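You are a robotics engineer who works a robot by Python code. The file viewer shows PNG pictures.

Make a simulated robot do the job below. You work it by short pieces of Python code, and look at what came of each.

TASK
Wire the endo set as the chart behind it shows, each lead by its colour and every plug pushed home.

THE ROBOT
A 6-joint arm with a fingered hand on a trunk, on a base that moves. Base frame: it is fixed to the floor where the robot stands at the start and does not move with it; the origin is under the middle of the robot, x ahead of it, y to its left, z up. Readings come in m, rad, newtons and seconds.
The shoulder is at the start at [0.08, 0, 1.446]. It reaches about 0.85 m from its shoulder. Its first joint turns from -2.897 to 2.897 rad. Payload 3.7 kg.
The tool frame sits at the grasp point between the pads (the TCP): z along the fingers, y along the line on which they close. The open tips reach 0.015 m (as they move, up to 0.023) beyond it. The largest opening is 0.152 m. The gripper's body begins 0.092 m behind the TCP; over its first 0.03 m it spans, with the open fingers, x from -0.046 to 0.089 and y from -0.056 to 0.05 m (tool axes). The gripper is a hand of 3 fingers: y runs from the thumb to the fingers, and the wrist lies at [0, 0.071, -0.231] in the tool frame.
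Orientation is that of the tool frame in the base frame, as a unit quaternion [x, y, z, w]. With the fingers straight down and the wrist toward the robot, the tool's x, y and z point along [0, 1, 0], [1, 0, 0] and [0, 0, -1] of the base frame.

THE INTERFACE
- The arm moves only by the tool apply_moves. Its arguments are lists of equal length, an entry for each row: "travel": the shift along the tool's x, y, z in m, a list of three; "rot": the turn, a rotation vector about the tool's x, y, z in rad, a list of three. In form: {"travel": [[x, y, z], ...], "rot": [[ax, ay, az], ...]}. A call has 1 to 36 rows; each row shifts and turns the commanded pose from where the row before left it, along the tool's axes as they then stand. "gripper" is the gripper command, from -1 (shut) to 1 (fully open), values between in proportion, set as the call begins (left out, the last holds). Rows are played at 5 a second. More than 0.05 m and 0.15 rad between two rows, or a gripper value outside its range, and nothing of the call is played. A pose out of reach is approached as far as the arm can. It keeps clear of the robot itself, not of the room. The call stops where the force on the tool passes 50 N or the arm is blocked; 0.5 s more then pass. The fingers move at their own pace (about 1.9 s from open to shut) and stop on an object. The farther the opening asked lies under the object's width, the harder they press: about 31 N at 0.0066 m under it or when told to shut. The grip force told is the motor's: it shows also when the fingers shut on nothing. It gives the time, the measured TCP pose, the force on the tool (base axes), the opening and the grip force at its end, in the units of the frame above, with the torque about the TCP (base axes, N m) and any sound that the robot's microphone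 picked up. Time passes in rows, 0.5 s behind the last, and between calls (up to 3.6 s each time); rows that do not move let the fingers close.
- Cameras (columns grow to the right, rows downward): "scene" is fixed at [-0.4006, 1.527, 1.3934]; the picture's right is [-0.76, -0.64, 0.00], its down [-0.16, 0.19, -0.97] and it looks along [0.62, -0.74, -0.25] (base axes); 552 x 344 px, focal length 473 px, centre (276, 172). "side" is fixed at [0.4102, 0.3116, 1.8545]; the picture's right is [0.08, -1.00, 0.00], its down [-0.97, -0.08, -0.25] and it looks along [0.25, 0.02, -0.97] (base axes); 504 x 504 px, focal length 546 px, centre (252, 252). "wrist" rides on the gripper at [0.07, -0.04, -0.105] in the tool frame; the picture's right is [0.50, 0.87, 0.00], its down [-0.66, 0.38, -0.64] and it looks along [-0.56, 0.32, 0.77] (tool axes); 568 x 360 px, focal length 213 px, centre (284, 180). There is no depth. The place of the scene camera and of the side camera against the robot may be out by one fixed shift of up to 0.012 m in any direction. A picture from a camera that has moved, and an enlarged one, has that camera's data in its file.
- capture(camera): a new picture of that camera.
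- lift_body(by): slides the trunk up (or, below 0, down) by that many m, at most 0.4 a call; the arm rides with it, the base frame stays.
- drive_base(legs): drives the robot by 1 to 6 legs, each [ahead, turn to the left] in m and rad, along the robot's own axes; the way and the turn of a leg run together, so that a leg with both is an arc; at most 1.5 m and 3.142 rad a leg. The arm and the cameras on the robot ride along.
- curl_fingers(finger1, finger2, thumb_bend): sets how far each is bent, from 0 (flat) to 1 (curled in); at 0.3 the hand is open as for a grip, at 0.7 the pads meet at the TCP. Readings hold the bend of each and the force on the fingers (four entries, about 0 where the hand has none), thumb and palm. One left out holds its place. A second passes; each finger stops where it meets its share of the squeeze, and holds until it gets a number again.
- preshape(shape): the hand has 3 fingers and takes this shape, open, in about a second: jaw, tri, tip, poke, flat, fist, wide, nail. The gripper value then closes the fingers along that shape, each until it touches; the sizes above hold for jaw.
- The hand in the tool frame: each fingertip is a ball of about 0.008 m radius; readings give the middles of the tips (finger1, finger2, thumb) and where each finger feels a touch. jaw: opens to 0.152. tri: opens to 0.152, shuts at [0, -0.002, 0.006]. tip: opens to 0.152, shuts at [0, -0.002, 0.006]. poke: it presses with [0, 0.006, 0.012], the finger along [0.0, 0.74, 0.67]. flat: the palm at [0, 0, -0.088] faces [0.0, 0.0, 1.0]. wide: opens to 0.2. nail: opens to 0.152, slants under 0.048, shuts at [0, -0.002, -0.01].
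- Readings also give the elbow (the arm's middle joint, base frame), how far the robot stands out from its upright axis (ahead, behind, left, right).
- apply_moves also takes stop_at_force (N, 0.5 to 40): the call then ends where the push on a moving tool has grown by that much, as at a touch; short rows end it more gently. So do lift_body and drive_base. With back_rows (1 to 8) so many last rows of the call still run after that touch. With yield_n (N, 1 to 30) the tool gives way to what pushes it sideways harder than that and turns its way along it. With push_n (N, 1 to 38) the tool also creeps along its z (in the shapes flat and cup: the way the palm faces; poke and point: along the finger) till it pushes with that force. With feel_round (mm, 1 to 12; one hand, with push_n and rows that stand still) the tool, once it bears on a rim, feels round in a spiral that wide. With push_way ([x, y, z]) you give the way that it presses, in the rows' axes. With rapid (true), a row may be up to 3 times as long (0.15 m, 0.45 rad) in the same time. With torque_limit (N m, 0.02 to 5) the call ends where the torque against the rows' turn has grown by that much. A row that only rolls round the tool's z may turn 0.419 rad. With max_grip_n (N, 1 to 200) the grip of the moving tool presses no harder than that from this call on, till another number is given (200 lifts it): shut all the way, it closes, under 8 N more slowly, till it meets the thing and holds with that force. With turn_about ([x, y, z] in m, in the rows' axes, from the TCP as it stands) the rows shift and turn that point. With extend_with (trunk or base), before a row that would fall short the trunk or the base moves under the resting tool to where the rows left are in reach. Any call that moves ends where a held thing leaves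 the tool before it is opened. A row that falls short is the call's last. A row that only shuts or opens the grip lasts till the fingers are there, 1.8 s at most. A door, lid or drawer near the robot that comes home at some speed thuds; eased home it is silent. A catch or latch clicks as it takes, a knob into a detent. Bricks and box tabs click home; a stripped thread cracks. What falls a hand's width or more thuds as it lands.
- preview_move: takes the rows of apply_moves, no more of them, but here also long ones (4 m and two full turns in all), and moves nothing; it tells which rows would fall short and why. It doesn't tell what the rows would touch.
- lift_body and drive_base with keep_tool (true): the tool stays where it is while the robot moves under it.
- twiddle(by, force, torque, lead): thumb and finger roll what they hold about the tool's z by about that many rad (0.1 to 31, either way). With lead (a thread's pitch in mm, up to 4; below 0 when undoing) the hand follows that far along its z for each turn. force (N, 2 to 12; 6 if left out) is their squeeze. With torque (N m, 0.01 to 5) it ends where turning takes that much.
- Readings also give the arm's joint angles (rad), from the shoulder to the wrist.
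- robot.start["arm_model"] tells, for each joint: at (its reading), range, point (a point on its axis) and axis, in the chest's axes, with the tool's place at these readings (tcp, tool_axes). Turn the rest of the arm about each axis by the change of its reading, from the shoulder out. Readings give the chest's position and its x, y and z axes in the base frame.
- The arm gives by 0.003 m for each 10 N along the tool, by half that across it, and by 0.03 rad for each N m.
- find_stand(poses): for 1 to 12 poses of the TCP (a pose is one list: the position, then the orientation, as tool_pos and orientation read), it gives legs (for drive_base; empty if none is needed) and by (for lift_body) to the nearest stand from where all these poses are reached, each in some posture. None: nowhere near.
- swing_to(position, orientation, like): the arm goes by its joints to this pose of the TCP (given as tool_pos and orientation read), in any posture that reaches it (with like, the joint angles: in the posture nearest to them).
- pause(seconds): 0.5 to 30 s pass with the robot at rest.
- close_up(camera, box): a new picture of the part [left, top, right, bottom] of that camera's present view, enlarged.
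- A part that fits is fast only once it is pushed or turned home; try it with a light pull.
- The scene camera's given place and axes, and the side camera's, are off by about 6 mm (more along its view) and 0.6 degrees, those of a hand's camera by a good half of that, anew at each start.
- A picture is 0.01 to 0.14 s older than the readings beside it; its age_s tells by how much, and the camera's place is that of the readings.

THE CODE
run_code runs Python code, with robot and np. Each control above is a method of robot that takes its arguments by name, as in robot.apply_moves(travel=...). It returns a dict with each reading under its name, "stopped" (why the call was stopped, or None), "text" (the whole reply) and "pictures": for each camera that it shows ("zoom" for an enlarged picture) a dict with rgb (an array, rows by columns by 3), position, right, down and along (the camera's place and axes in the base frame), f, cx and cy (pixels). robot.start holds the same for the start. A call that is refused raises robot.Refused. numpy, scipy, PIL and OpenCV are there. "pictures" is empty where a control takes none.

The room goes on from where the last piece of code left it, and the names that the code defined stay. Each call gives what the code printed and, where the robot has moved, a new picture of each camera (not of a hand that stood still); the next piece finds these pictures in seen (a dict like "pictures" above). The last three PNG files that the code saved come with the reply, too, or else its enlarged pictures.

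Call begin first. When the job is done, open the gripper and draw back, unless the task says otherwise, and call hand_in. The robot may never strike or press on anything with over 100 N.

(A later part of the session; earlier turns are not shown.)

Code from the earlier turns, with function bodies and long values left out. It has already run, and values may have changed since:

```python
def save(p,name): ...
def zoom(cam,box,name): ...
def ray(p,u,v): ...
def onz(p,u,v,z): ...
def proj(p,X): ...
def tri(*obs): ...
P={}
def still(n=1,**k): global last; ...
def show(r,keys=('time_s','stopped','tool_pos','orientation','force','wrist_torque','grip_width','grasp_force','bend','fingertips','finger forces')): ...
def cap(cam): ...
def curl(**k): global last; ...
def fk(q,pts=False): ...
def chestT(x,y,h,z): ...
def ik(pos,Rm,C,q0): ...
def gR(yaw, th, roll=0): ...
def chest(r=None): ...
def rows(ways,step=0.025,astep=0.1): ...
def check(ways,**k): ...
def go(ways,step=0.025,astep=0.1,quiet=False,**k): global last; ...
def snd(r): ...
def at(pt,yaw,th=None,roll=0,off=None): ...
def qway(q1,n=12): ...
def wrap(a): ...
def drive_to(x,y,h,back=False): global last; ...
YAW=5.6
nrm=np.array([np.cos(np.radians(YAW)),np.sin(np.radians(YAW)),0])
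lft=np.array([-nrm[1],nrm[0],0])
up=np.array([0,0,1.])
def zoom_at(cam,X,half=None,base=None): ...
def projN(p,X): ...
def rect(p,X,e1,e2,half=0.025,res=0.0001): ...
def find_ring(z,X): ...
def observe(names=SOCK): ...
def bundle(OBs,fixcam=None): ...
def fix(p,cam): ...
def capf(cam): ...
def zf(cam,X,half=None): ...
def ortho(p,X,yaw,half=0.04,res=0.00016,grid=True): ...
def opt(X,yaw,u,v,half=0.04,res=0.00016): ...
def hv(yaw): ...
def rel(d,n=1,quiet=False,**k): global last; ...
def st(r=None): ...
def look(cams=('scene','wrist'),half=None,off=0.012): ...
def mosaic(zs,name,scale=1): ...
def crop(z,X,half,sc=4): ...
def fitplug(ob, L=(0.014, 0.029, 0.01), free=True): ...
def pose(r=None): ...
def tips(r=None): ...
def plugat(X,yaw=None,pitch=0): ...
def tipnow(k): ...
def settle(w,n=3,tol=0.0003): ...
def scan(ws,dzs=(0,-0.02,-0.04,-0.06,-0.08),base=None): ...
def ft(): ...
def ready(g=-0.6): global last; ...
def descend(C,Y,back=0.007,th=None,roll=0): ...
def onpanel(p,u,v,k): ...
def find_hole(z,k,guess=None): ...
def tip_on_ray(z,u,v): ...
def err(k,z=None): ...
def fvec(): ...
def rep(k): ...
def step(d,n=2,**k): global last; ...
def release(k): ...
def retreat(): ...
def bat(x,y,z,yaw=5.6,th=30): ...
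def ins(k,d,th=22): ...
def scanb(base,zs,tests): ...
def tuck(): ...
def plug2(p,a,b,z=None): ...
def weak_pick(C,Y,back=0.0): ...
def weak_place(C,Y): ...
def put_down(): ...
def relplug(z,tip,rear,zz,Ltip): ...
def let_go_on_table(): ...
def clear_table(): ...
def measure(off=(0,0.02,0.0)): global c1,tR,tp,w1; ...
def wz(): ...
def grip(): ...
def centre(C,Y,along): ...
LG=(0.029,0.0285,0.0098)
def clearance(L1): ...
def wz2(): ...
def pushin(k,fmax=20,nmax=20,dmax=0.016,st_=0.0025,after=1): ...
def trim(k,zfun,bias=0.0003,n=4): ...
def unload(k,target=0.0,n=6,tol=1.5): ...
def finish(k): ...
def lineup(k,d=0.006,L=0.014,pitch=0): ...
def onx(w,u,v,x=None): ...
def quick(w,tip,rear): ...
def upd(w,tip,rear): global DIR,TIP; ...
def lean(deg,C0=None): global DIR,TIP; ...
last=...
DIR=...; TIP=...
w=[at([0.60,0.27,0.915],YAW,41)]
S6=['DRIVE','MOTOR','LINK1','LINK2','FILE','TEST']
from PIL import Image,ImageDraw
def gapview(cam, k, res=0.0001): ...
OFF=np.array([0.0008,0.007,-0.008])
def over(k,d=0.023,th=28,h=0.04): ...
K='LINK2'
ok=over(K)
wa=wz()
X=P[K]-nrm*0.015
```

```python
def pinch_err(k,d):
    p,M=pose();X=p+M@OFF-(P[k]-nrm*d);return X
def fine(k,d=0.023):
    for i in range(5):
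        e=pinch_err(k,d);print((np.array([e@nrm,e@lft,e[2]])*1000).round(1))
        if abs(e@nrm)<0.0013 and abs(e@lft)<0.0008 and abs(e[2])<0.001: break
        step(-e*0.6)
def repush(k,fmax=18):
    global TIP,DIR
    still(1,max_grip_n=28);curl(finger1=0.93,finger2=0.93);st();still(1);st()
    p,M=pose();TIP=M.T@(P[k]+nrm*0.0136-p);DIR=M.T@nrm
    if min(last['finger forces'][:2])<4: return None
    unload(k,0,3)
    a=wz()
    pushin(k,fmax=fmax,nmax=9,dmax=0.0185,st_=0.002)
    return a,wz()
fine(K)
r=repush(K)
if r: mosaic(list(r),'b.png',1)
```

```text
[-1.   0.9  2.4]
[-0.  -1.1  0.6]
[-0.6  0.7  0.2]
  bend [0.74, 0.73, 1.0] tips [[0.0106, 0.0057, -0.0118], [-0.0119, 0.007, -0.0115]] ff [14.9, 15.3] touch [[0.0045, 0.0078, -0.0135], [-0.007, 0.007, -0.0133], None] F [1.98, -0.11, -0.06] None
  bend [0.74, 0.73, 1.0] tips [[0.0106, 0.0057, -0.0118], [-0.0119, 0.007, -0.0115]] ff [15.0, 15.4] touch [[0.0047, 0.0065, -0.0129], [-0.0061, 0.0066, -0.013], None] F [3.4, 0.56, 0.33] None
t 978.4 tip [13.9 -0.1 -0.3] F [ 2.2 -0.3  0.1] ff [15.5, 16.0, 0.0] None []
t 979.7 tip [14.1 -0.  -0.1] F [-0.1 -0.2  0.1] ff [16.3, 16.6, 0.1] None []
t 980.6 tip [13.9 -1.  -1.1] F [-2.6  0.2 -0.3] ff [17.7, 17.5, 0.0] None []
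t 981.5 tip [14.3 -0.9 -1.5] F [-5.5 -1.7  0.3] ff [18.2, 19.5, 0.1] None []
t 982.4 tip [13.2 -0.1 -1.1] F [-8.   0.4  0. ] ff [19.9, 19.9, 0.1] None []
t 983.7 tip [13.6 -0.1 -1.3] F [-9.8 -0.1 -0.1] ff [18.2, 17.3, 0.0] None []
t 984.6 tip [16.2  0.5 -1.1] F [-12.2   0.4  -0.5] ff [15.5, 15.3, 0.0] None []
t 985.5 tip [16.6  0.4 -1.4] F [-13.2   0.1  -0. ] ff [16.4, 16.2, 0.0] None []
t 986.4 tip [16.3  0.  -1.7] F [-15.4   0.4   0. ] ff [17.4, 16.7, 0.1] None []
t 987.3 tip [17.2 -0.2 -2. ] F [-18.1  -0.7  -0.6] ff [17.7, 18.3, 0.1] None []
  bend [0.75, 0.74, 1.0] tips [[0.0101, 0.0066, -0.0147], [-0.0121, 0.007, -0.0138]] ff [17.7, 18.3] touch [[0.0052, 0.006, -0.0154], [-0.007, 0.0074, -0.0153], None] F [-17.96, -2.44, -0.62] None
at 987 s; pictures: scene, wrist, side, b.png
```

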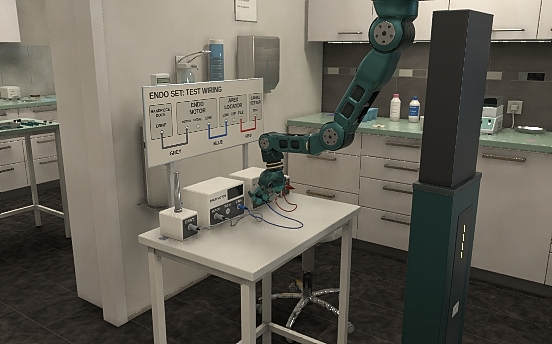

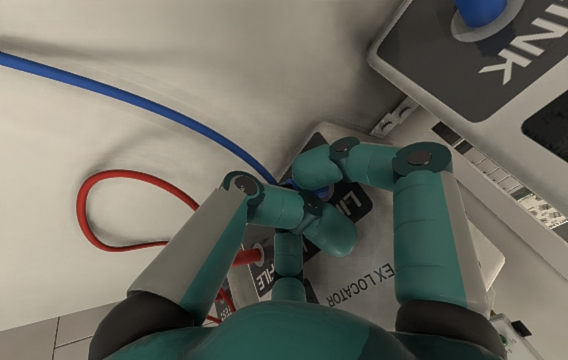

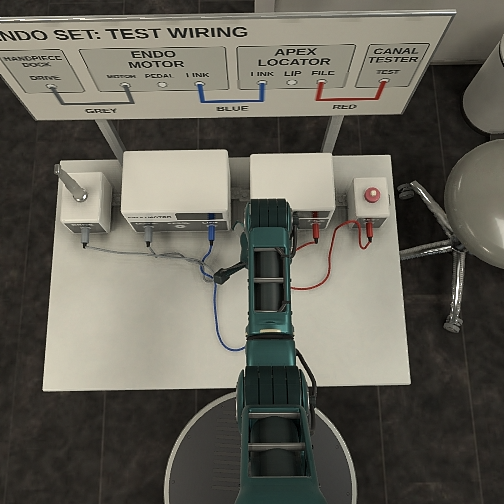

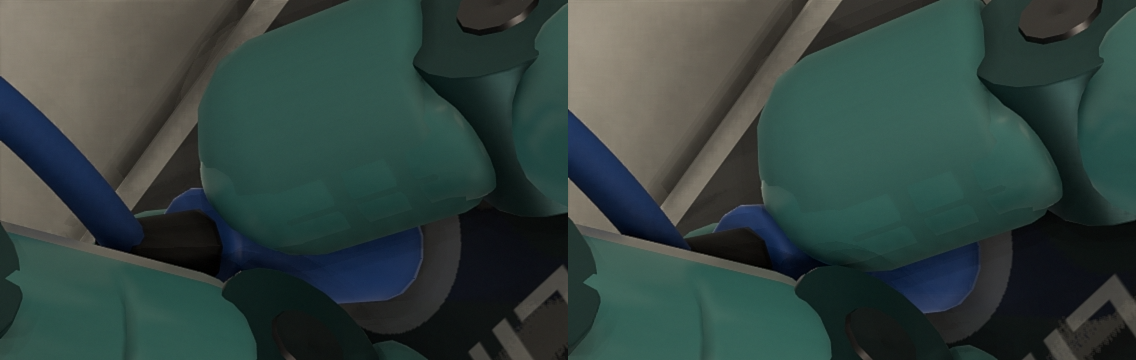

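```python
def release(k):
    unload(k,-0.5,7)
    still(1,max_grip_n=3);curl(finger1=0.58,finger2=0.58);st()
    still(3);st()
    if max(last['finger forces'][:2])>4: print('still pressing');return False
    for i in range(2):
        rel(-nrm*0.003+up*0.001*i,n=2,stop_at_force=7,quiet=True);still(2);st()
        if last['stopped'] and 'left the tool' not in last['stopped']: return False
    rel(-nrm*0.006+up*0.034,n=6,stop_at_force=5);st()
    return not last['stopped']
ok=release(K);print(ok)
if ok:
    w=[at([0.655,0.31,0.915],YAW,36)];print(check(w));go(w,step=0.012,stop_at_force=5)
    w=[at([0.60,0.33,0.915],YAW,41)];print(check(w));go(w);still(2)
    ims=[gapview('side',k) for k in S6];Image.fromarray(np.hstack([np.vstack(ims[:3]),np.vstack(ims[3:])])).save('a.png')
T={k:at(P[k]-nrm*0.015,YAW,28,off=OFF) for k in ['LINK1','MOTOR','DRIVE']}
T.update({k+'up':at(P[k]-nrm*0.035+up*0.05,YAW,32,off=OFF) for k in ['LINK1','MOTOR','DRIVE']})
for b in [tuple(last['robot x, y, heading']),(0.17,0.40,0.08),(0.15,0.47,0.09)]: scanb(b,[1.436,1.41],T)
```

```text
t 988.2 tip [16.9 -0.2 -1.8] F [-13.8  -0.2  -1. ] ff [15.9, 16.6, 0.1] None []
t 989.1 tip [16.2 -0.  -1.5] F [-7.9  0.9  0. ] ff [14.4, 13.4, 0.0] None []
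t 990.0 tip [15.9  0.  -1.2] F [-5.3  0.5  0.2] ff [13.3, 12.4, 0.1] None []
t 990.9 tip [14.5 -0.6 -0.2] F [-2.9  0.2  0.3] ff [12.2, 11.6, 0.0] None []
t 991.8 tip [14.4 -0.6 -0.2] F [-2.7  0.3 -0. ] ff [12.0, 11.8, 0.0] None []
t 992.7 tip [14.3 -0.5 -0.3] F [-2.6 -0.5 -0.2] ff [11.3, 12.0, 0.0] None []
t 993.6 tip [14.2 -0.5  0. ] F [-1.6 -0.4 -0. ] ff [10.8, 11.1, 0.0] None []
  bend [0.69, 0.69, 1.0] tips [[0.0162, 0.0103, -0.0055], [-0.0168, 0.01, -0.0067]] ff [0.0, 0.0] touch None F [-0.56, -0.17, -0.02] None
  bend [0.66, 0.67, 1.0] tips [[0.0186, 0.0114, -0.0021], [-0.0185, 0.0106, -0.003]] ff [0.1, 0.1] touch None F [-0.06, -0.25, 0.05] None
  bend [0.62, 0.62, 1.0] tips [[0.0221, 0.0123, 0.0013], [-0.022, 0.0126, 0.0006]] ff [0.0, 0.0] touch None F [-0.16, 0.17, 0.06] None
  bend [0.58, 0.58, 0.99] tips [[0.0276, 0.0153, 0.0061], [-0.0271, 0.016, 0.005]] ff [0.0, 0.0] touch None F [0.0, 0.14, 0.25] None
t 1002.6 None [0.6952, 0.3038, 0.8832] F [1.3, -0.2, -0.7] ff [0.1, 0.0] []
  bend [0.57, 0.57, 1.0] tips [[0.0289, 0.0181, 0.006], [-0.0288, 0.0177, 0.006]] ff [0.1, 0.0] touch None F [1.3, -0.2, -0.7] None
True
(np.float64(0.0), array([-0.1 ,  0.09,  0.  ,  1.72,  0.  , -1.89,  0.02]))
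t 1004.9 stop None pos [0.6577 0.3102 0.9035] err mm [2.  0.1 2.8] deg [ 0.33  0.   -0.06] F [0.3, 0.0, -0.9] q [-0.093, 0.098, 0.0, 1.721, 0.005, -1.887, 0.016] chest z 1.4356 []
(np.float64(0.0), array([-0.2 , -0.11,  0.  ,  1.92, -0.  , -1.8 ,  0.12]))
t 1006.0 stop None pos [0.5985 0.3311 0.8986] err mm [-3.5  0.9 -2.2] deg [-0.21 -0.01  0.04] F [1.3, 0.3, 0.5] q [-0.208, -0.119, 0.0, 1.925, -0.007, -1.787, 0.127] chest z 1.4356 []
(0.1729, 0.2622, 0.023) 1.436 LINK1:1.10/-1.71 MOTOR:0.77/-1.55 DRIVE:X25(0.24/-1.19) LINK1up:1.47/-1.89 MOTORup:1.24/-1.79 DRIVEup:0.67/-1.51
(0.1729, 0.2622, 0.023) 1.41 LINK1:1.22/-1.82 MOTOR:0.94/-1.68 DRIVE:X14(0.24/-1.26) LINK1up:1.56/-1.98 MOTORup:1.34/-1.88 DRIVEup:0.84/-1.65
(0.17, 0.4, 0.08) 1.436 LINK1:1.21/-1.75 MOTOR:1.19/-1.74 DRIVE:0.94/-1.63 LINK1up:1.56/-1.92 MOTORup:1.54/-1.91 DRIVEup:1.35/-1.83
(0.17, 0.4, 0.08) 1.41 LINK1:1.33/-1.86 MOTOR:1.30/-1.85 DRIVE:1.08/-1.74 LINK1up:X1(1.65/-2.01) MOTORup:1.63/-2.00 DRIVEup:1.44/-1.93
(0.15, 0.47, 0.09) 1.436 LINK1:1.05/-1.69 MOTOR:1.15/-1.73 DRIVE:1.04/-1.68 LINK1up:1.44/-1.87 MOTORup:1.52/-1.90 DRIVEup:1.43/-1.87
(0.15, 0.47, 0.09) 1.41 LINK1:1.18/-1.80 MOTOR:1.27/-1.84 DRIVE:1.17/-1.79 LINK1up:1.53/-1.97 MOTORup:1.61/-2.00 DRIVEup:1.52/-1.96
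at 1007 s; pictures: scene, wrist, side, a.png
```

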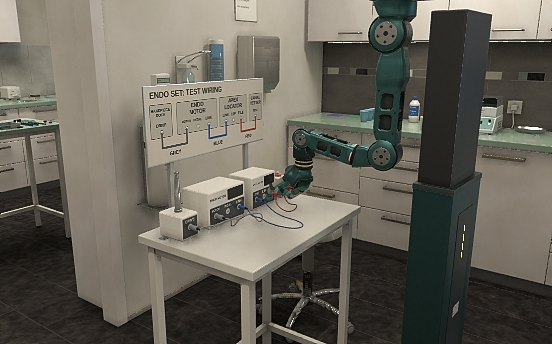

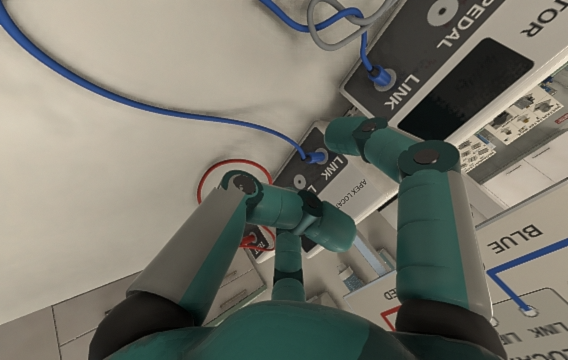

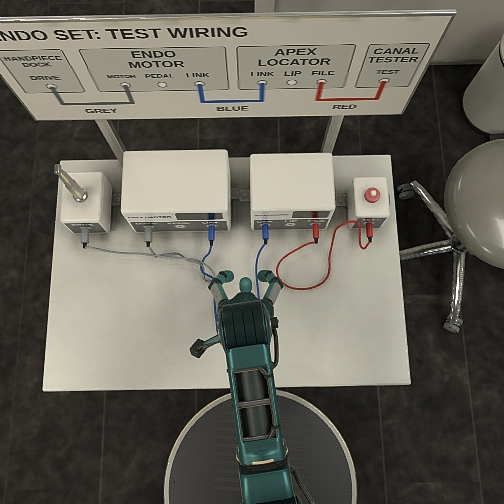

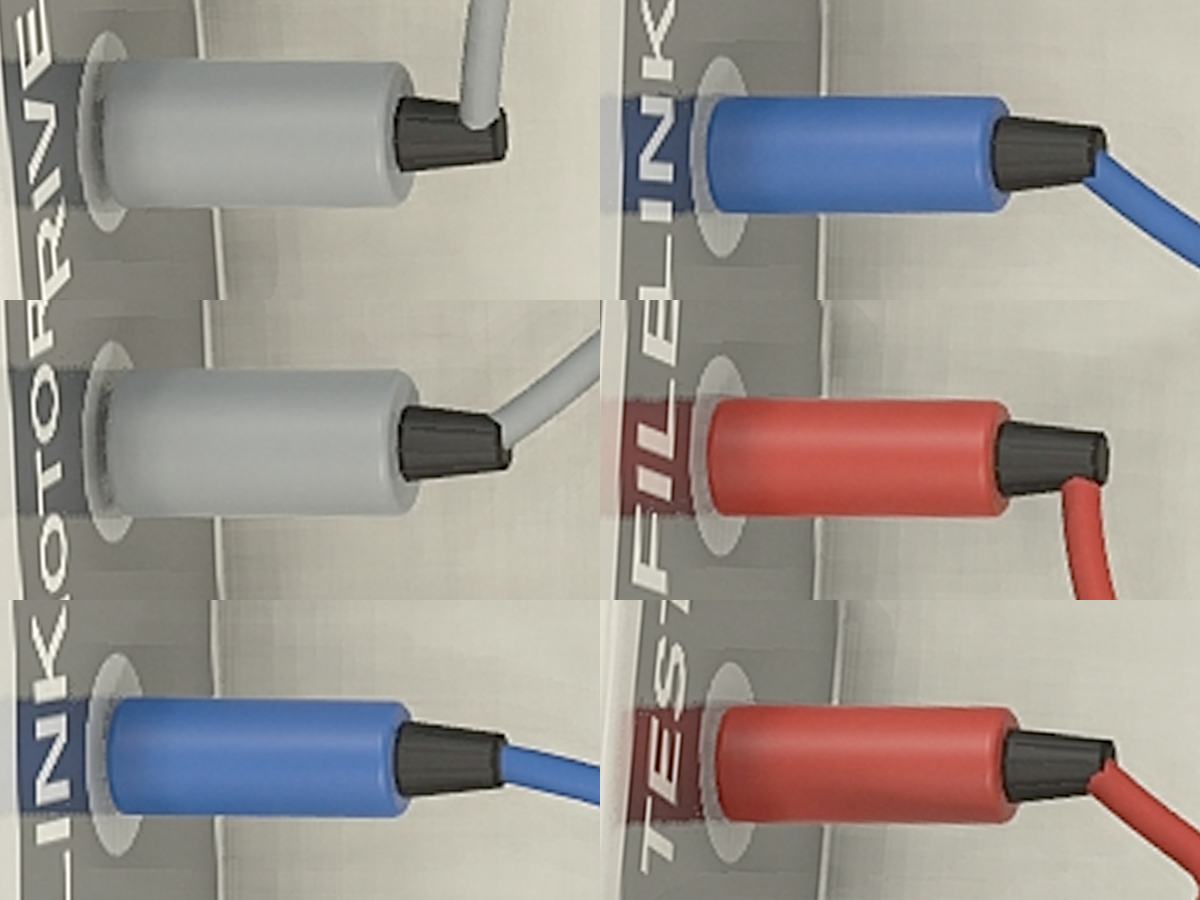

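```python
if tuck():
    drive_to(0.168,0.405,0.08)
x,y,h=last['robot x, y, heading']
scanb((x,y,h),[last['chest position'][2]],T)
if not last['stopped'] and x<0.185:
    go([at([0.62,0.40,0.915],YAW,39)]);ready()
    K='LINK1';ok=over(K);print(ok)
    if ok: fine(K)
    mosaic([wz()],'b.png',2)
```

```text
(np.float64(0.0), array([-0.01, -0.08,  0.  ,  1.85,  0.  , -1.76,  0.  ]))
t 1007.8 stop None pos [0.6151 0.2713 0.8884] err mm [ 0.6 -1.1  2.6] deg [0.31 0.01 0.17] F [0.2, -0.8, 1.0] q [0.007, -0.086, 0.0, 1.852, 0.003, -1.765, -0.012] chest z 1.4356 []
[0.474, 0.268, 0.304, 0.304]
None [0.1675, 0.4045, 0.077] [0.6144, 0.4399, 0.8875] [0.1712, 0.4073, 1.4364] []
(0.1675, 0.4045, 0.077) 1.4364 LINK1:1.20/-1.75 MOTOR:1.18/-1.74 DRIVE:0.94/-1.63 LINK1up:1.55/-1.91 MOTORup:1.53/-1.91 DRIVEup:1.35/-1.83
t 1017.3 stop None pos [0.622  0.4002 0.9003] err mm [ 0.5  0.  -0.4] deg [ 0.36 -0.05  0.2 ] F [-0.9, 0.0, 0.6] q [0.161, -0.047, 0.0, 1.864, 0.002, -1.833, -0.182] chest z 1.4364 []
1022.7 [0.68, 0.68, 1.0] [[0.0197, 0.0109, -0.0103], [-0.0203, 0.0105, -0.0101]] [0.0, 0.0]
(np.float64(0.0), array([ 0.11,  0.33,  0.  ,  1.22, -0.03, -1.75, -0.13]))
t 1026.7 stop None pos [0.6943 0.4074 0.8739] err mm [ 1.2  1.8 -0.8] deg [-0.49  0.27  0.08] F [-0.2, 0.5, 0.0] q [0.096, 0.3, 0.0, 1.368, -0.035, -1.876, -0.124] chest z 1.4364 []
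t 1030.2 stop None pos [0.6912 0.4078 0.8473] err mm [-1.9  2.2  0.5] deg [-0.04 -0.02  0.2 ] F [-0.1, 0.1, 0.4] q [0.103, 0.295, 0.0, 1.274, -0.028, -1.772, -0.127] chest z 1.4364 []
  bend [0.68, 0.68, 1.0] tips [[0.0191, 0.0122, -0.0096], [-0.0203, 0.0105, -0.0101]] ff [0.0, 0.1] touch None F [-0.1, 0.0, 0.3] None
pinch [-20.8335   1.454   -0.4306]
True
[ 2.2  1.5 -0.4]
[-0.   0.3  1.4]
[ 1.   0.1 -0.4]
at 1034 s; pictures: scene, wrist, side, b.png
```

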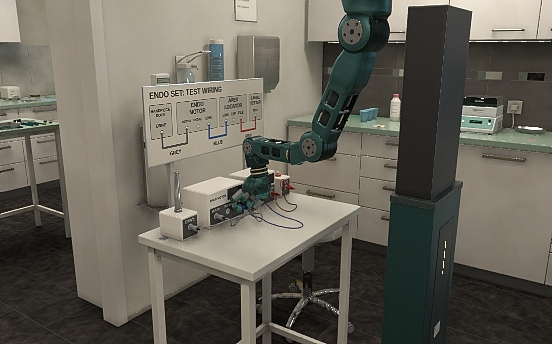

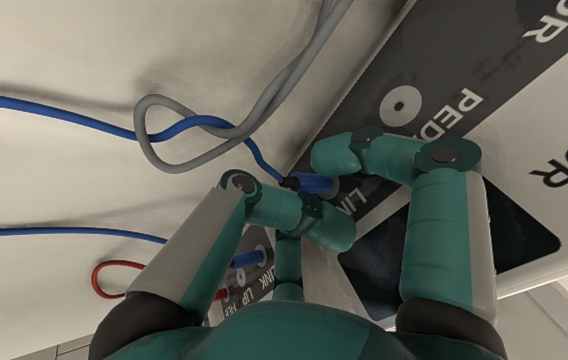

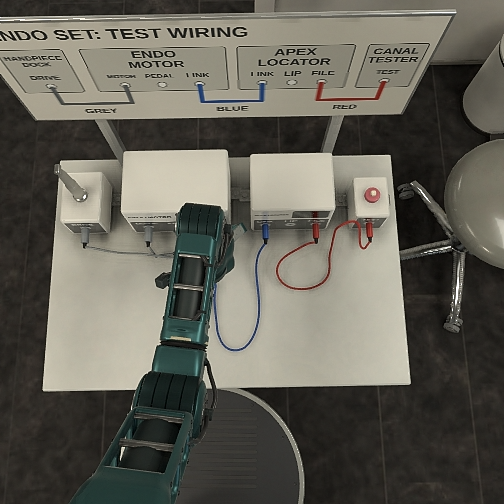

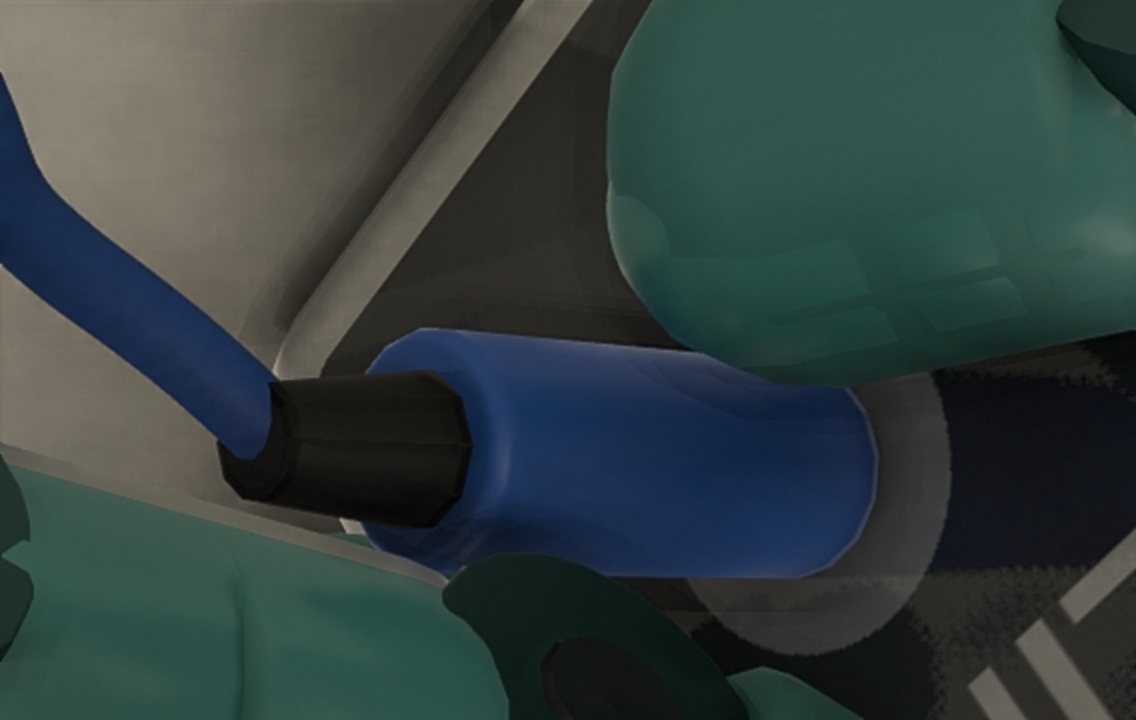

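```python
step(nrm*0.0015);st();print(pinch_err(K,0.023)*1000)
r=repush(K,17)
if r:
    mosaic(list(r),'b.png',1)
    ok=release(K);print(ok)
```

```text
bend [0.68, 0.68, 1.0] tips [[0.0191, 0.0122, -0.0096], [-0.0203, 0.0105, -0.0101]] ff [0.0, 0.0] touch None F [0.16, 0.14, -0.13] None
[ 1.9163 -0.3995 -0.4104]
  bend [0.74, 0.74, 1.0] tips [[0.0116, 0.0069, -0.0126], [-0.0107, 0.0071, -0.0123]] ff [14.4, 13.9] touch [[0.0065, 0.0073, -0.0124], [-0.0059, 0.0067, -0.0132], None] F [1.1, 0.52, 0.02] None
  bend [0.74, 0.74, 1.0] tips [[0.0116, 0.0069, -0.0126], [-0.0114, 0.0059, -0.0123]] ff [15.1, 14.9] touch [[0.0055, 0.0067, -0.0125], [-0.0044, 0.0069, -0.0123], None] F [3.47, 0.64, 0.29] None
t 1036.9 tip [13.8 -0.  -0.1] F [ 2.4  0.9 -0.1] ff [16.2, 15.1, 0.0] None []
t 1038.2 tip [14.   0.1 -0.1] F [1.  0.6 0. ] ff [16.7, 16.4, 0.0] None []
t 1039.1 tip [15.9 -0.4 -0.9] F [-2.6  0.6  0.3] ff [18.0, 17.4, 0.0] None []
t 1040.0 tip [15.4  0.5 -1.6] F [-6.3 -0.   0.4] ff [19.6, 19.3, 0.0] None []
t 1040.9 tip [15.8  0.5 -1.7] F [-8.3  0.6 -0. ] ff [20.5, 20.0, 0.1] None []
t 1042.1 tip [15.7 -0.4 -0. ] F [-9.8 -0.5  0. ] ff [16.2, 16.5, 0.0] None []
t 1043.0 tip [15.9  0.4 -1.9] F [-13.3  -0.7   0. ] ff [15.0, 16.0, 0.0] None []
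t 1043.9 tip [16.1  0.5 -1.2] F [-15.7   0.8  -1.1] ff [16.6, 16.2, 0.0] None []
t 1044.8 tip [16.5  0.4 -1.5] F [-18.    0.8  -1.5] ff [17.9, 16.9, 0.0] None []
  bend [0.74, 0.75, 1.0] tips [[0.0116, 0.0068, -0.0134], [-0.0106, 0.0065, -0.0137]] ff [17.9, 16.9] touch [[0.0063, 0.0071, -0.0155], [-0.0056, 0.0068, -0.0147], None] F [-18.01, -0.97, -1.53] None
t 1045.7 tip [15.8  0.5 -1.1] F [-13.1  -0.6  -0. ] ff [13.3, 13.4, 0.0] None []
t 1046.6 tip [15.2 -0.1 -0.6] F [-8.6 -0.  -0.9] ff [11.6, 11.5, 0.0] None []
t 1047.5 tip [15.8 -0.6  0.7] F [-5.3  1.1 -0.2] ff [10.8, 9.9, 0.0] None []
t 1048.4 tip [15.4 -0.7  1.1] F [-3.4  0.5 -0. ] ff [9.7, 9.0, 0.0] None []
t 1049.3 tip [14.6  0.2  0.8] F [-1.6  0.2 -0.9] ff [9.1, 8.6, 0.0] None []
  bend [0.68, 0.67, 1.0] tips [[0.0182, 0.0106, -0.007], [-0.0184, 0.011, -0.006]] ff [1.9, 0.1] touch [[0.0376, 0.0286, -0.0102], None, None] F [-0.87, 0.02, -0.19] None
  bend [0.67, 0.65, 1.0] tips [[0.0184, 0.0108, -0.0047], [-0.0212, 0.0118, -0.0036]] ff [2.5, 0.0] touch [[0.0367, 0.0291, -0.0097], None, None] F [-2.38, -0.11, -0.38] None
  bend [0.65, 0.62, 0.99] tips [[0.0202, 0.0111, -0.0028], [-0.0224, 0.0126, 0.0002]] ff [0.3, 0.1] touch None F [-0.14, 0.17, -0.21] None
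  bend [0.62, 0.58, 1.0] tips [[0.0234, 0.0123, 0.0024], [-0.027, 0.0144, 0.0053]] ff [0.0, 0.0] touch None F [0.04, 0.05, 0.1] None
t 1058.4 None [0.6867, 0.4047, 0.8819] F [0.2, 0.0, -0.5] ff [0.0, 0.1] []
  bend [0.57, 0.57, 1.0] tips [[0.0284, 0.0158, 0.0057], [-0.0281, 0.0161, 0.0057]] ff [0.0, 0.1] touch None F [0.2, 0.0, -0.5] None
True
at 1058 s; pictures: scene, wrist, side, b.png
```

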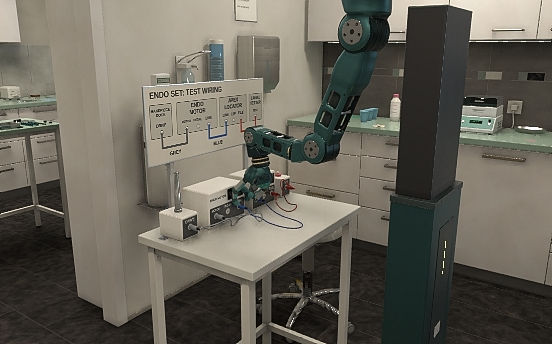

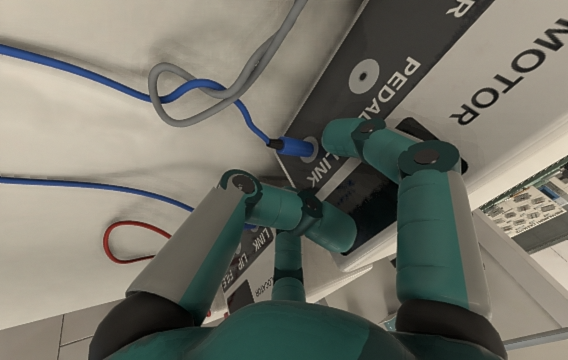

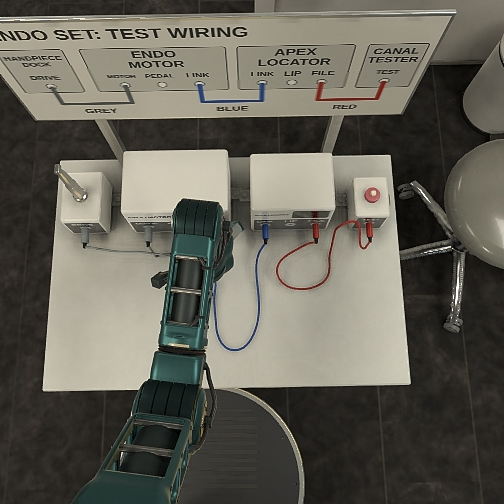

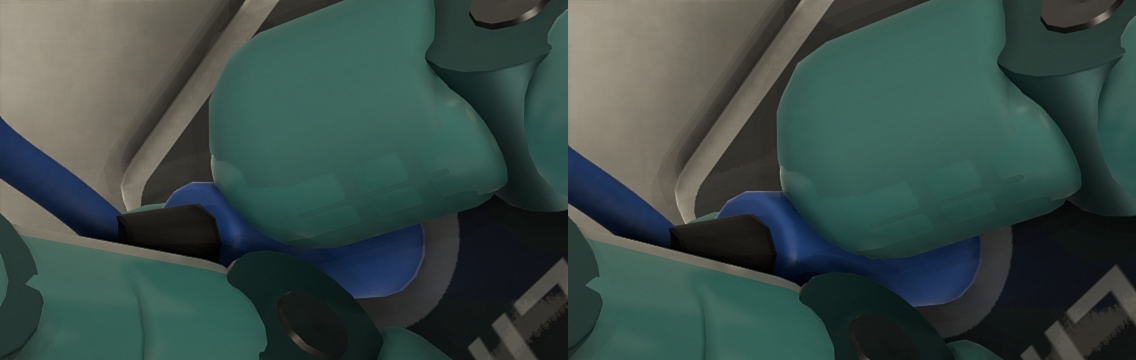

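```python
w=[at([0.655,0.41,0.915],YAW,36),at([0.62,0.52,0.915],YAW,39)];print(check(w));go(w,step=0.015,stop_at_force=None) if False else go(w,step=0.015)
ready()
K='MOTOR';OFF=np.array([0.0005,0.008,-0.007]);ok=over(K,d=0.0225);print(ok)
if ok: fine(K,0.0215)
mosaic([wz()],'b.png',2)
```

```text
(np.float64(0.0), array([-0.26,  0.  ,  0.  ,  1.82,  0.  , -1.84,  0.24]))
t 1061.1 stop None pos [0.6186 0.5195 0.898 ] err mm [-2.9 -0.6 -2.8] deg [-0.23 -0.01 -0.09] F [0.4, 0.1, -0.5] q [-0.269, -0.005, 0.0, 1.815, 0.0, -1.827, 0.25] chest z 1.4349 []
1066.4 [0.68, 0.68, 1.0] [[0.0194, 0.0119, -0.0097], [-0.0208, 0.0105, -0.0094]] [0.0, 0.1]
(np.float64(0.0), array([-0.2 ,  0.34,  0.  ,  1.21,  0.04, -1.76,  0.18]))
t 1069.9 stop None pos [0.6789 0.5273 0.8764] err mm [-1.4  1.5  1.5] deg [-0.2   0.27 -0.06] F [0.0, -0.3, 0.1] q [-0.204, 0.304, 0.0, 1.37, 0.037, -1.883, 0.192] chest z 1.4359 []
t 1073.3 stop None pos [0.6788 0.5238 0.8475] err mm [-1.4 -2.   0.6] deg [-0.21  0.11 -0.1 ] F [-0.2, 0.2, 0.6] q [-0.197, 0.304, 0.0, 1.26, 0.033, -1.775, 0.182] chest z 1.4359 []
  bend [0.68, 0.68, 0.99] tips [[0.0194, 0.0119, -0.0097], [-0.0208, 0.0105, -0.0094]] ff [0.1, 0.1] touch None F [-0.2, 0.0, -0.5] None
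pinch [-22.4489  -0.385   -0.4976]
True
[-0.9 -0.4 -0.5]
at 1075 s; pictures: scene, wrist, side, b.png
```

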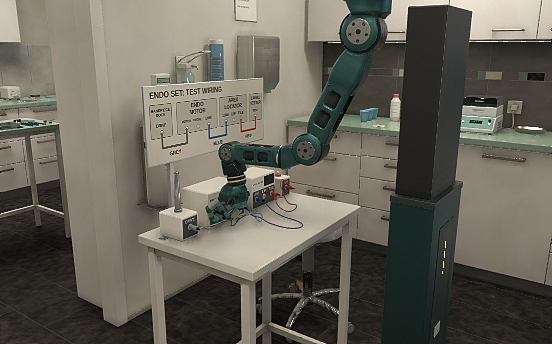

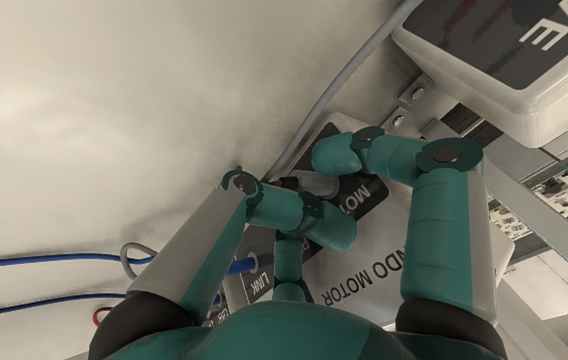

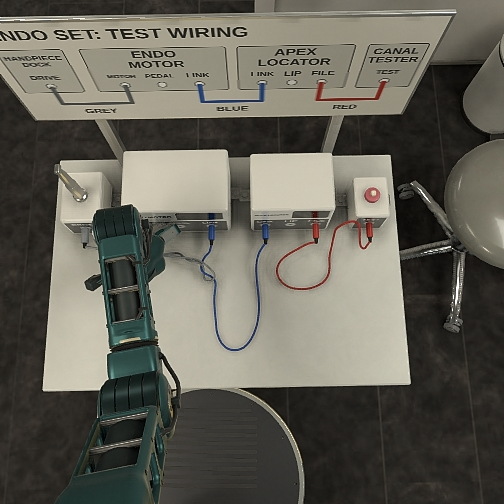

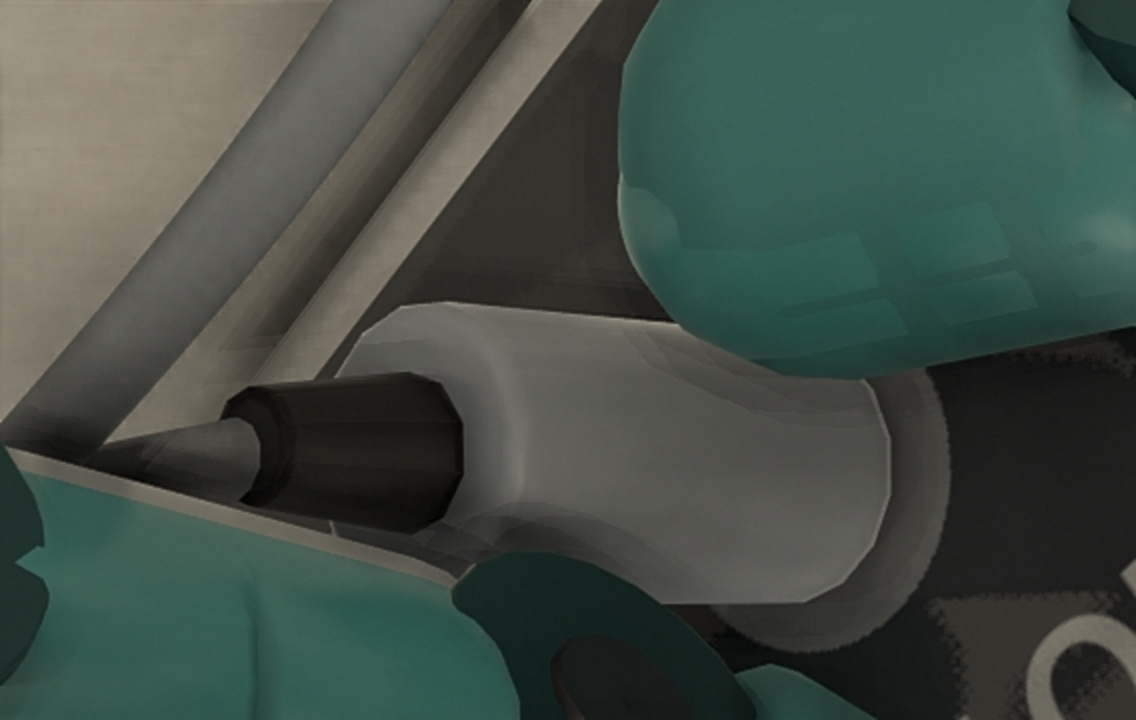

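```python
step(nrm*0.001);st()
r=repush(K,20)
if r: mosaic(list(r),'b.png',1)
```

```text
bend [0.68, 0.68, 1.0] tips [[0.0194, 0.0119, -0.0097], [-0.0208, 0.0105, -0.0094]] ff [0.0, 0.0] touch None F [-0.11, 0.38, -0.57] None
  bend [0.73, 0.73, 1.0] tips [[0.0131, 0.0068, -0.0111], [-0.013, 0.007, -0.0121]] ff [14.7, 15.0] touch [[0.0075, 0.0082, -0.0127], [-0.0077, 0.0078, -0.0118], None] F [1.42, -0.06, 0.03] None
  bend [0.73, 0.73, 1.0] tips [[0.0131, 0.0068, -0.0111], [-0.013, 0.007, -0.0121]] ff [14.6, 15.0] touch [[0.0072, 0.0081, -0.0119], [-0.0073, 0.0075, -0.0118], None] F [3.65, 0.11, 0.3] None
t 1078.6 tip [13.7 -0.1  0.3] F [2.4 0.4 0.2] ff [15.7, 14.9, 0.0] None []
t 1079.6 tip [13.8 -0.2  0.2] F [2.  0.  0.1] ff [14.8, 15.7, 0.0] None []
t 1080.4 tip [13.  -0.8  0.9] F [-1.9 -1.4 -0.8] ff [15.5, 17.1, 0.0] None []
t 1081.3 tip [13.4 -0.9  0.6] F [-4.9  0.2 -0. ] ff [17.3, 17.0, 0.0] None []
t 1082.2 tip [14.5 -0.2  0.8] F [-6.3  0.2  0.3] ff [18.3, 18.5, 0.0] None []
t 1083.1 tip [14.9 -0.3  0.7] F [-9.4  0.9 -0.5] ff [20.4, 19.0, 0.1] None []
t 1084.3 tip [16.2 -1.   0.7] F [-10.9   1.1  -0.1] ff [17.0, 16.0, 0.0] None []
t 1085.2 tip [14.8 -1.4  0.2] F [-13.2  -0.9   0. ] ff [15.0, 15.7, 0.1] None []
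t 1086.1 tip [16.3 -0.4  0.2] F [-14.2   0.    0.3] ff [15.7, 15.7, 0.1] None []
t 1087.0 tip [16.6 -0.3  0.3] F [-17.9   0.   -1.2] ff [17.0, 16.7, 0.0] None []
t 1087.9 tip [17.  -0.2  0.3] F [-20.9  -0.2  -0.7] ff [18.1, 18.4, 0.0] None []
  bend [0.73, 0.73, 1.0] tips [[0.0117, 0.0072, -0.0128], [-0.0125, 0.0072, -0.0129]] ff [18.1, 18.4] touch [[0.0065, 0.0071, -0.013], [-0.0078, 0.008, -0.0129], None] F [-20.78, -2.23, -0.69] None
at 1088 s; pictures: scene, wrist, side, b.png
```

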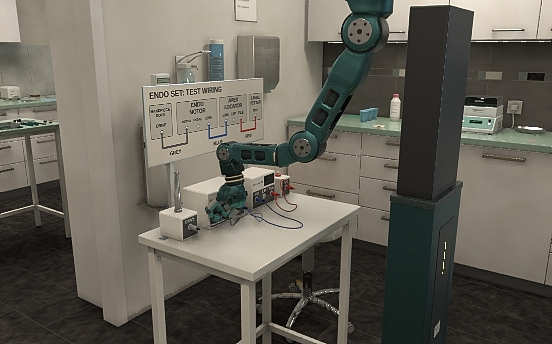

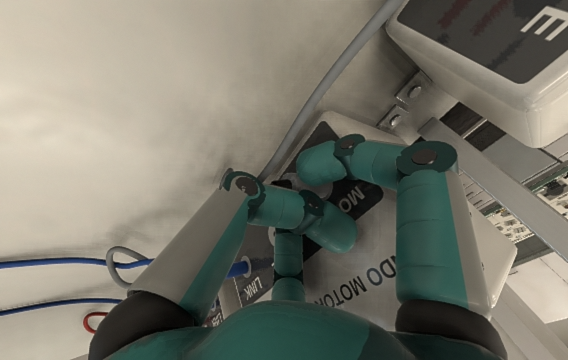

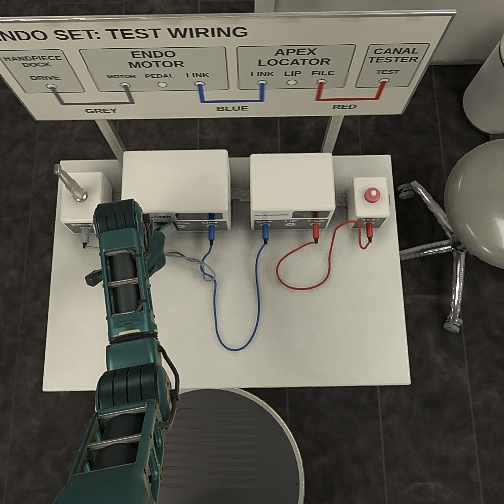

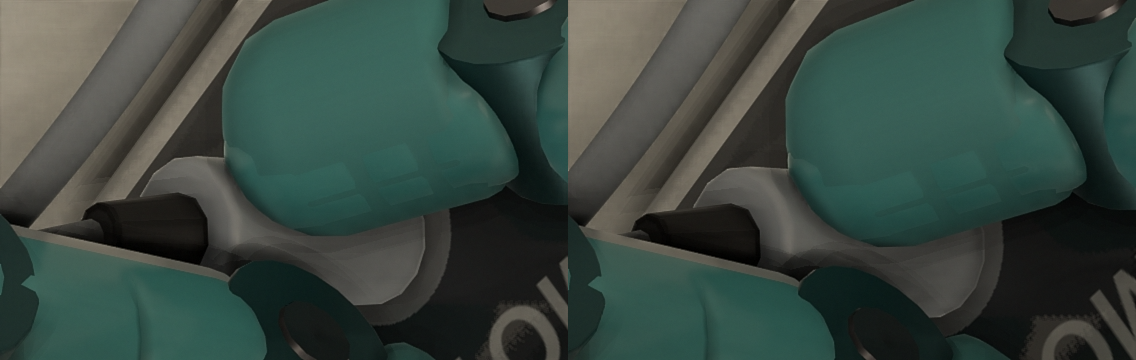

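```python
ok=release(K);print(ok)
if ok:
    w=[at([0.64,0.53,0.915],YAW,36),at([0.61,0.635,0.915],YAW,39)];print(check(w));go(w,step=0.015)
    ready()
    K='DRIVE';ok=over(K,d=0.0225);print(ok)
    if ok: fine(K,0.0205)
    mosaic([wz()],'b.png',2)
```

```text
t 1089.2 tip [16.5 -0.4  0.3] F [-15.    0.5   0.1] ff [14.6, 14.0, 0.1] None []
t 1090.1 tip [16.3 -0.7  1.2] F [-8.6 -1.2 -0.1] ff [11.5, 12.3, 0.1] None []
t 1091.0 tip [15.   0.6  0.8] F [-6.6 -0.3 -0.3] ff [10.3, 10.8, 0.1] None []
t 1091.9 tip [14.8  0.6  0.9] F [-4.8 -0.6  0.3] ff [9.7, 10.1, 0.0] None []
t 1092.8 tip [14.7  0.6  0.8] F [-3.7 -0.4 -0.1] ff [9.5, 9.7, 0.0] None []
t 1094.4 tip [14.4 -0.8  1.2] F [-0.1  0.9 -0.2] ff [8.5, 7.0, 0.0] None []
  bend [0.69, 0.69, 1.0] tips [[0.0171, 0.0104, -0.006], [-0.0171, 0.0104, -0.0071]] ff [0.0, 0.1] touch None F [-0.16, 0.01, 0.23] None
  bend [0.67, 0.67, 0.99] tips [[0.0178, 0.0114, -0.0038], [-0.0174, 0.0099, -0.0038]] ff [0.0, 0.1] touch None F [-0.1, -0.01, -0.21] None
  bend [0.63, 0.64, 1.0] tips [[0.0222, 0.0126, 0.0006], [-0.0206, 0.0117, 0.0002]] ff [0.0, 0.0] touch None F [0.21, -0.14, 0.11] None
  bend [0.59, 0.6, 1.0] tips [[0.0262, 0.0157, 0.0043], [-0.0254, 0.0137, 0.003]] ff [0.0, 0.1] touch None F [0.15, -0.22, 0.01] None
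t 1103.0 None [0.6734, 0.5249, 0.884] F [0.8, -1.0, -0.6] ff [0.0, 0.0] []
  bend [0.57, 0.57, 1.0] tips [[0.0299, 0.0172, 0.0061], [-0.0284, 0.0172, 0.0062]] ff [0.0, 0.0] touch None F [0.8, -1.0, -0.6] None
True
(np.float64(0.0), array([-0.59,  0.14,  0.  ,  1.64,  0.01, -1.8 ,  0.57]))
t 1105.6 stop None pos [0.611  0.6337 0.9007] err mm [-0.5 -1.5 -0.1] deg [-0.09  0.39 -0.09] F [0.2, -0.6, -0.4] q [-0.588, 0.14, 0.0, 1.646, 0.012, -1.805, 0.572] chest z 1.4364 []
1111.2 [0.68, 0.68, 1.0] [[0.0198, 0.0115, -0.0097], [-0.0204, 0.0119, -0.009]] [0.0, 0.0]
(np.float64(0.0), array([-0.46,  0.48,  0.  ,  0.98,  0.09, -1.64,  0.44]))
t 1114.4 stop None pos [0.6693 0.6458 0.8738] err mm [ 1.1  0.4 -1.4] deg [ 0.04 -0.44  0.09] F [-0.5, -0.4, -1.1] q [-0.473, 0.424, 0.0, 1.173, 0.087, -1.777, 0.463] chest z 1.4364 []
t 1117.7 stop None pos [0.6674 0.6461 0.8466] err mm [-0.8  0.7 -0.6] deg [-0.3  -0.09 -0.03] F [-0.7, 0.6, 0.2] q [-0.478, 0.445, 0.0, 1.028, 0.086, -1.662, 0.459] chest z 1.4364 []
  bend [0.68, 0.68, 1.0] tips [[0.0198, 0.0115, -0.0097], [-0.0204, 0.0119, -0.009]] ff [0.0, 0.0] touch None F [-0.1, 1.4, 0.1] None
pinch [-23.6855   0.4844   0.5513]
True
[-3.2  0.5  0.6]
[-2.2  1.8  1.8]
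[-0.3 -1.5  0. ]
[ 0.2 -0.  -0.8]
at 1122 s; pictures: scene, wrist, side, b.png
```

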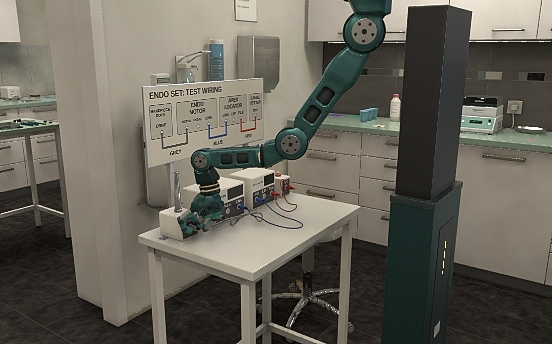

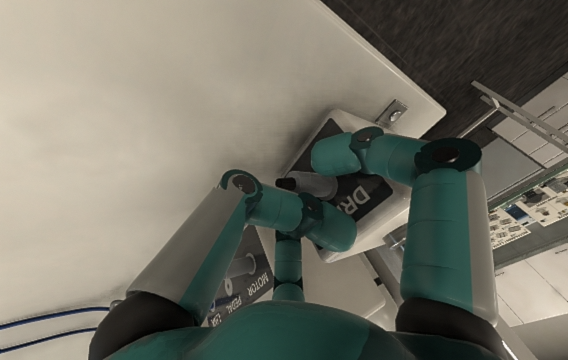

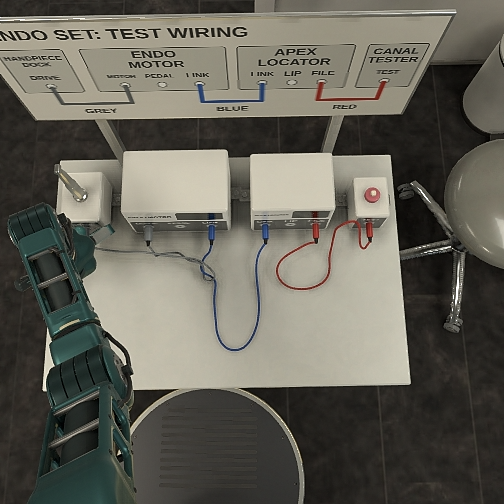

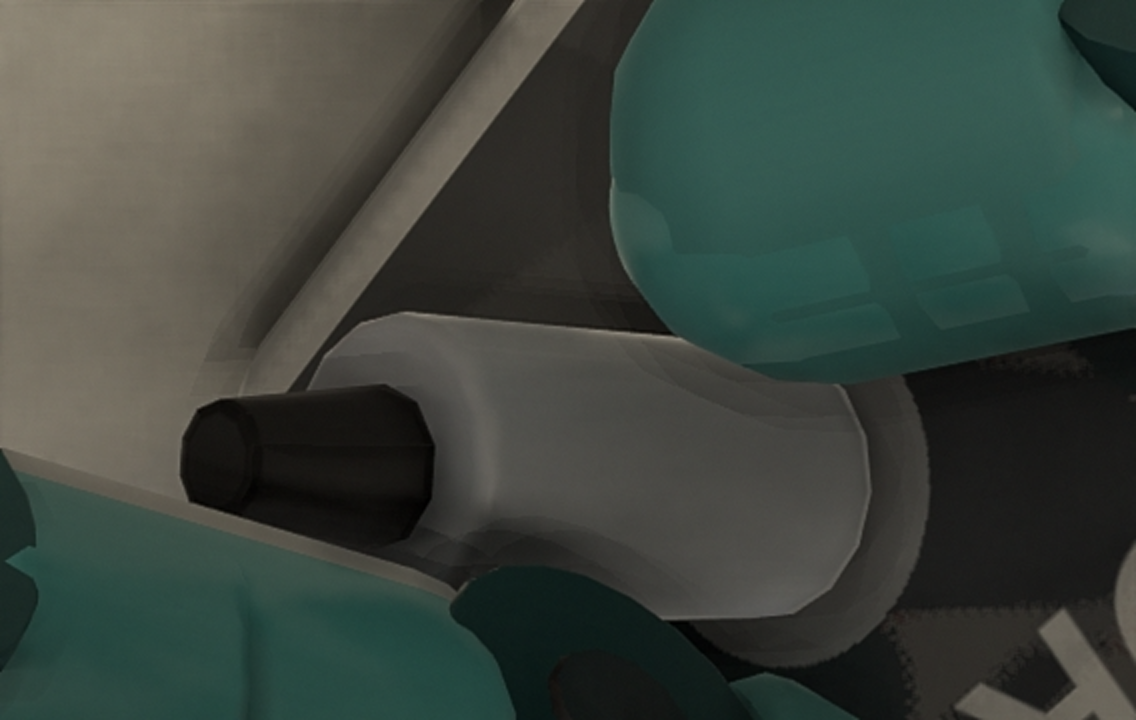

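```python
r=repush(K,19)
if r:
    mosaic(list(r),'b.png',1)
    ok=release(K);print(ok)
```

```text
bend [0.73, 0.73, 0.99] tips [[0.0125, 0.0074, -0.011], [-0.0135, 0.0072, -0.0117]] ff [14.9, 14.7] touch [[0.0073, 0.0085, -0.0127], [-0.0083, 0.0076, -0.0127], None] F [1.75, -0.27, 0.21] None
  bend [0.73, 0.73, 1.0] tips [[0.0125, 0.0074, -0.011], [-0.0135, 0.0072, -0.0117]] ff [14.7, 14.7] touch [[0.0066, 0.0085, -0.0116], [-0.0084, 0.0079, -0.0124], None] F [3.18, 0.14, -0.11] None
t 1125.5 tip [13.8 -1.3 -0.5] F [ 0.1 -0.1 -0.3] ff [16.1, 16.2, 0.1] None []
t 1126.3 tip [14.1 -1.3 -0.6] F [-3.6 -0.2 -1.4] ff [16.5, 16.9, 0.0] None []
t 1127.2 tip [13.9  0.3 -1.1] F [-6.9 -1.5 -0.8] ff [16.7, 18.4, 0.1] None []
t 1128.1 tip [14.3  0.2 -1.6] F [-9.1 -0.3 -0.1] ff [19.2, 19.3, 0.0] None []
t 1129.0 tip [14.9 -0.9 -1.8] F [-10.9  -0.   -2.1] ff [19.7, 19.9, 0.0] None []
t 1130.3 tip [15.3 -1.2 -1.5] F [-13.8  -0.6  -0.7] ff [15.6, 15.5, 0.1] None []
t 1131.6 tip [16.2 -1.9 -1.8] F [-14.4   0.4  -0.2] ff [15.4, 14.8, 0.0] None []
t 1132.9 tip [16.5 -2.1 -1.8] F [-16.1   1.   -1.3] ff [13.6, 12.8, 0.0] None []
t 1134.2 tip [18.3 -1.2 -0. ] F [-20.2  -0.4   0.1] ff [17.4, 18.2, 0.0] None []
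  bend [0.73, 0.73, 1.0] tips [[0.0119, 0.0072, -0.012], [-0.0125, 0.0081, -0.0128]] ff [17.4, 18.2] touch [[0.0069, 0.0067, -0.0131], [-0.0079, 0.0079, -0.0124], None] F [-20.07, -2.33, 0.06] None
t 1135.2 tip [18.  -1.2 -0.1] F [-13.6   0.3  -0. ] ff [12.6, 12.9, 0.0] None []
t 1136.1 tip [15.8 -0.9  0.4] F [-6.7 -1.  -2.2] ff [8.9, 9.6, 0.1] None []
t 1137.0 tip [15.6 -0.8  0.2] F [-5.  -0.4  0.3] ff [8.8, 8.9, 0.0] None []
t 1137.9 tip [15.4 -0.8  0.3] F [-3.8 -1.1 -0. ] ff [7.9, 9.0, 0.1] None []
t 1138.8 tip [16.6 -0.4  0.7] F [-2.4 -0.3 -0.2] ff [7.6, 8.3, 0.1] None []
t 1139.7 tip [16.6 -0.4  0.7] F [-2.8 -0.8  0.3] ff [7.7, 8.3, 0.1] None []
t 1141.3 tip [15.9 -1.1 -0.4] F [-0.5  0.8 -0.2] ff [6.6, 5.7, 0.1] None []
  bend [0.69, 0.7, 1.0] tips [[0.016, 0.0085, -0.0059], [-0.0148, 0.0089, -0.0072]] ff [0.1, 0.0] touch None F [0.11, 0.26, 0.23] None
  bend [0.68, 0.67, 1.0] tips [[0.0184, 0.0098, -0.0033], [-0.0182, 0.01, -0.0043]] ff [0.5, 0.3] touch [[0.0366, 0.0293, -0.0094], None, None] F [-0.17, -0.04, 0.13] None
  bend [0.64, 0.63, 1.0] tips [[0.0216, 0.0124, 0.0004], [-0.0211, 0.0119, 0.0]] ff [0.0, 0.1] touch None F [-0.22, 0.26, 0.14] None
  bend [0.6, 0.59, 1.0] tips [[0.0245, 0.015, 0.0041], [-0.026, 0.0152, 0.0036]] ff [0.1, 0.0] touch None F [-0.11, 0.22, 0.17] None
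t 1150.5 None [0.6613, 0.6427, 0.8806] F [0.5, 0.0, -0.7] ff [0.1, 0.0] []
  bend [0.57, 0.57, 0.99] tips [[0.0272, 0.0153, 0.006], [-0.0283, 0.0158, 0.006]] ff [0.1, 0.0] touch None F [0.5, 0.0, -0.7] None
True
at 1151 s; pictures: scene, wrist, side, b.png
```

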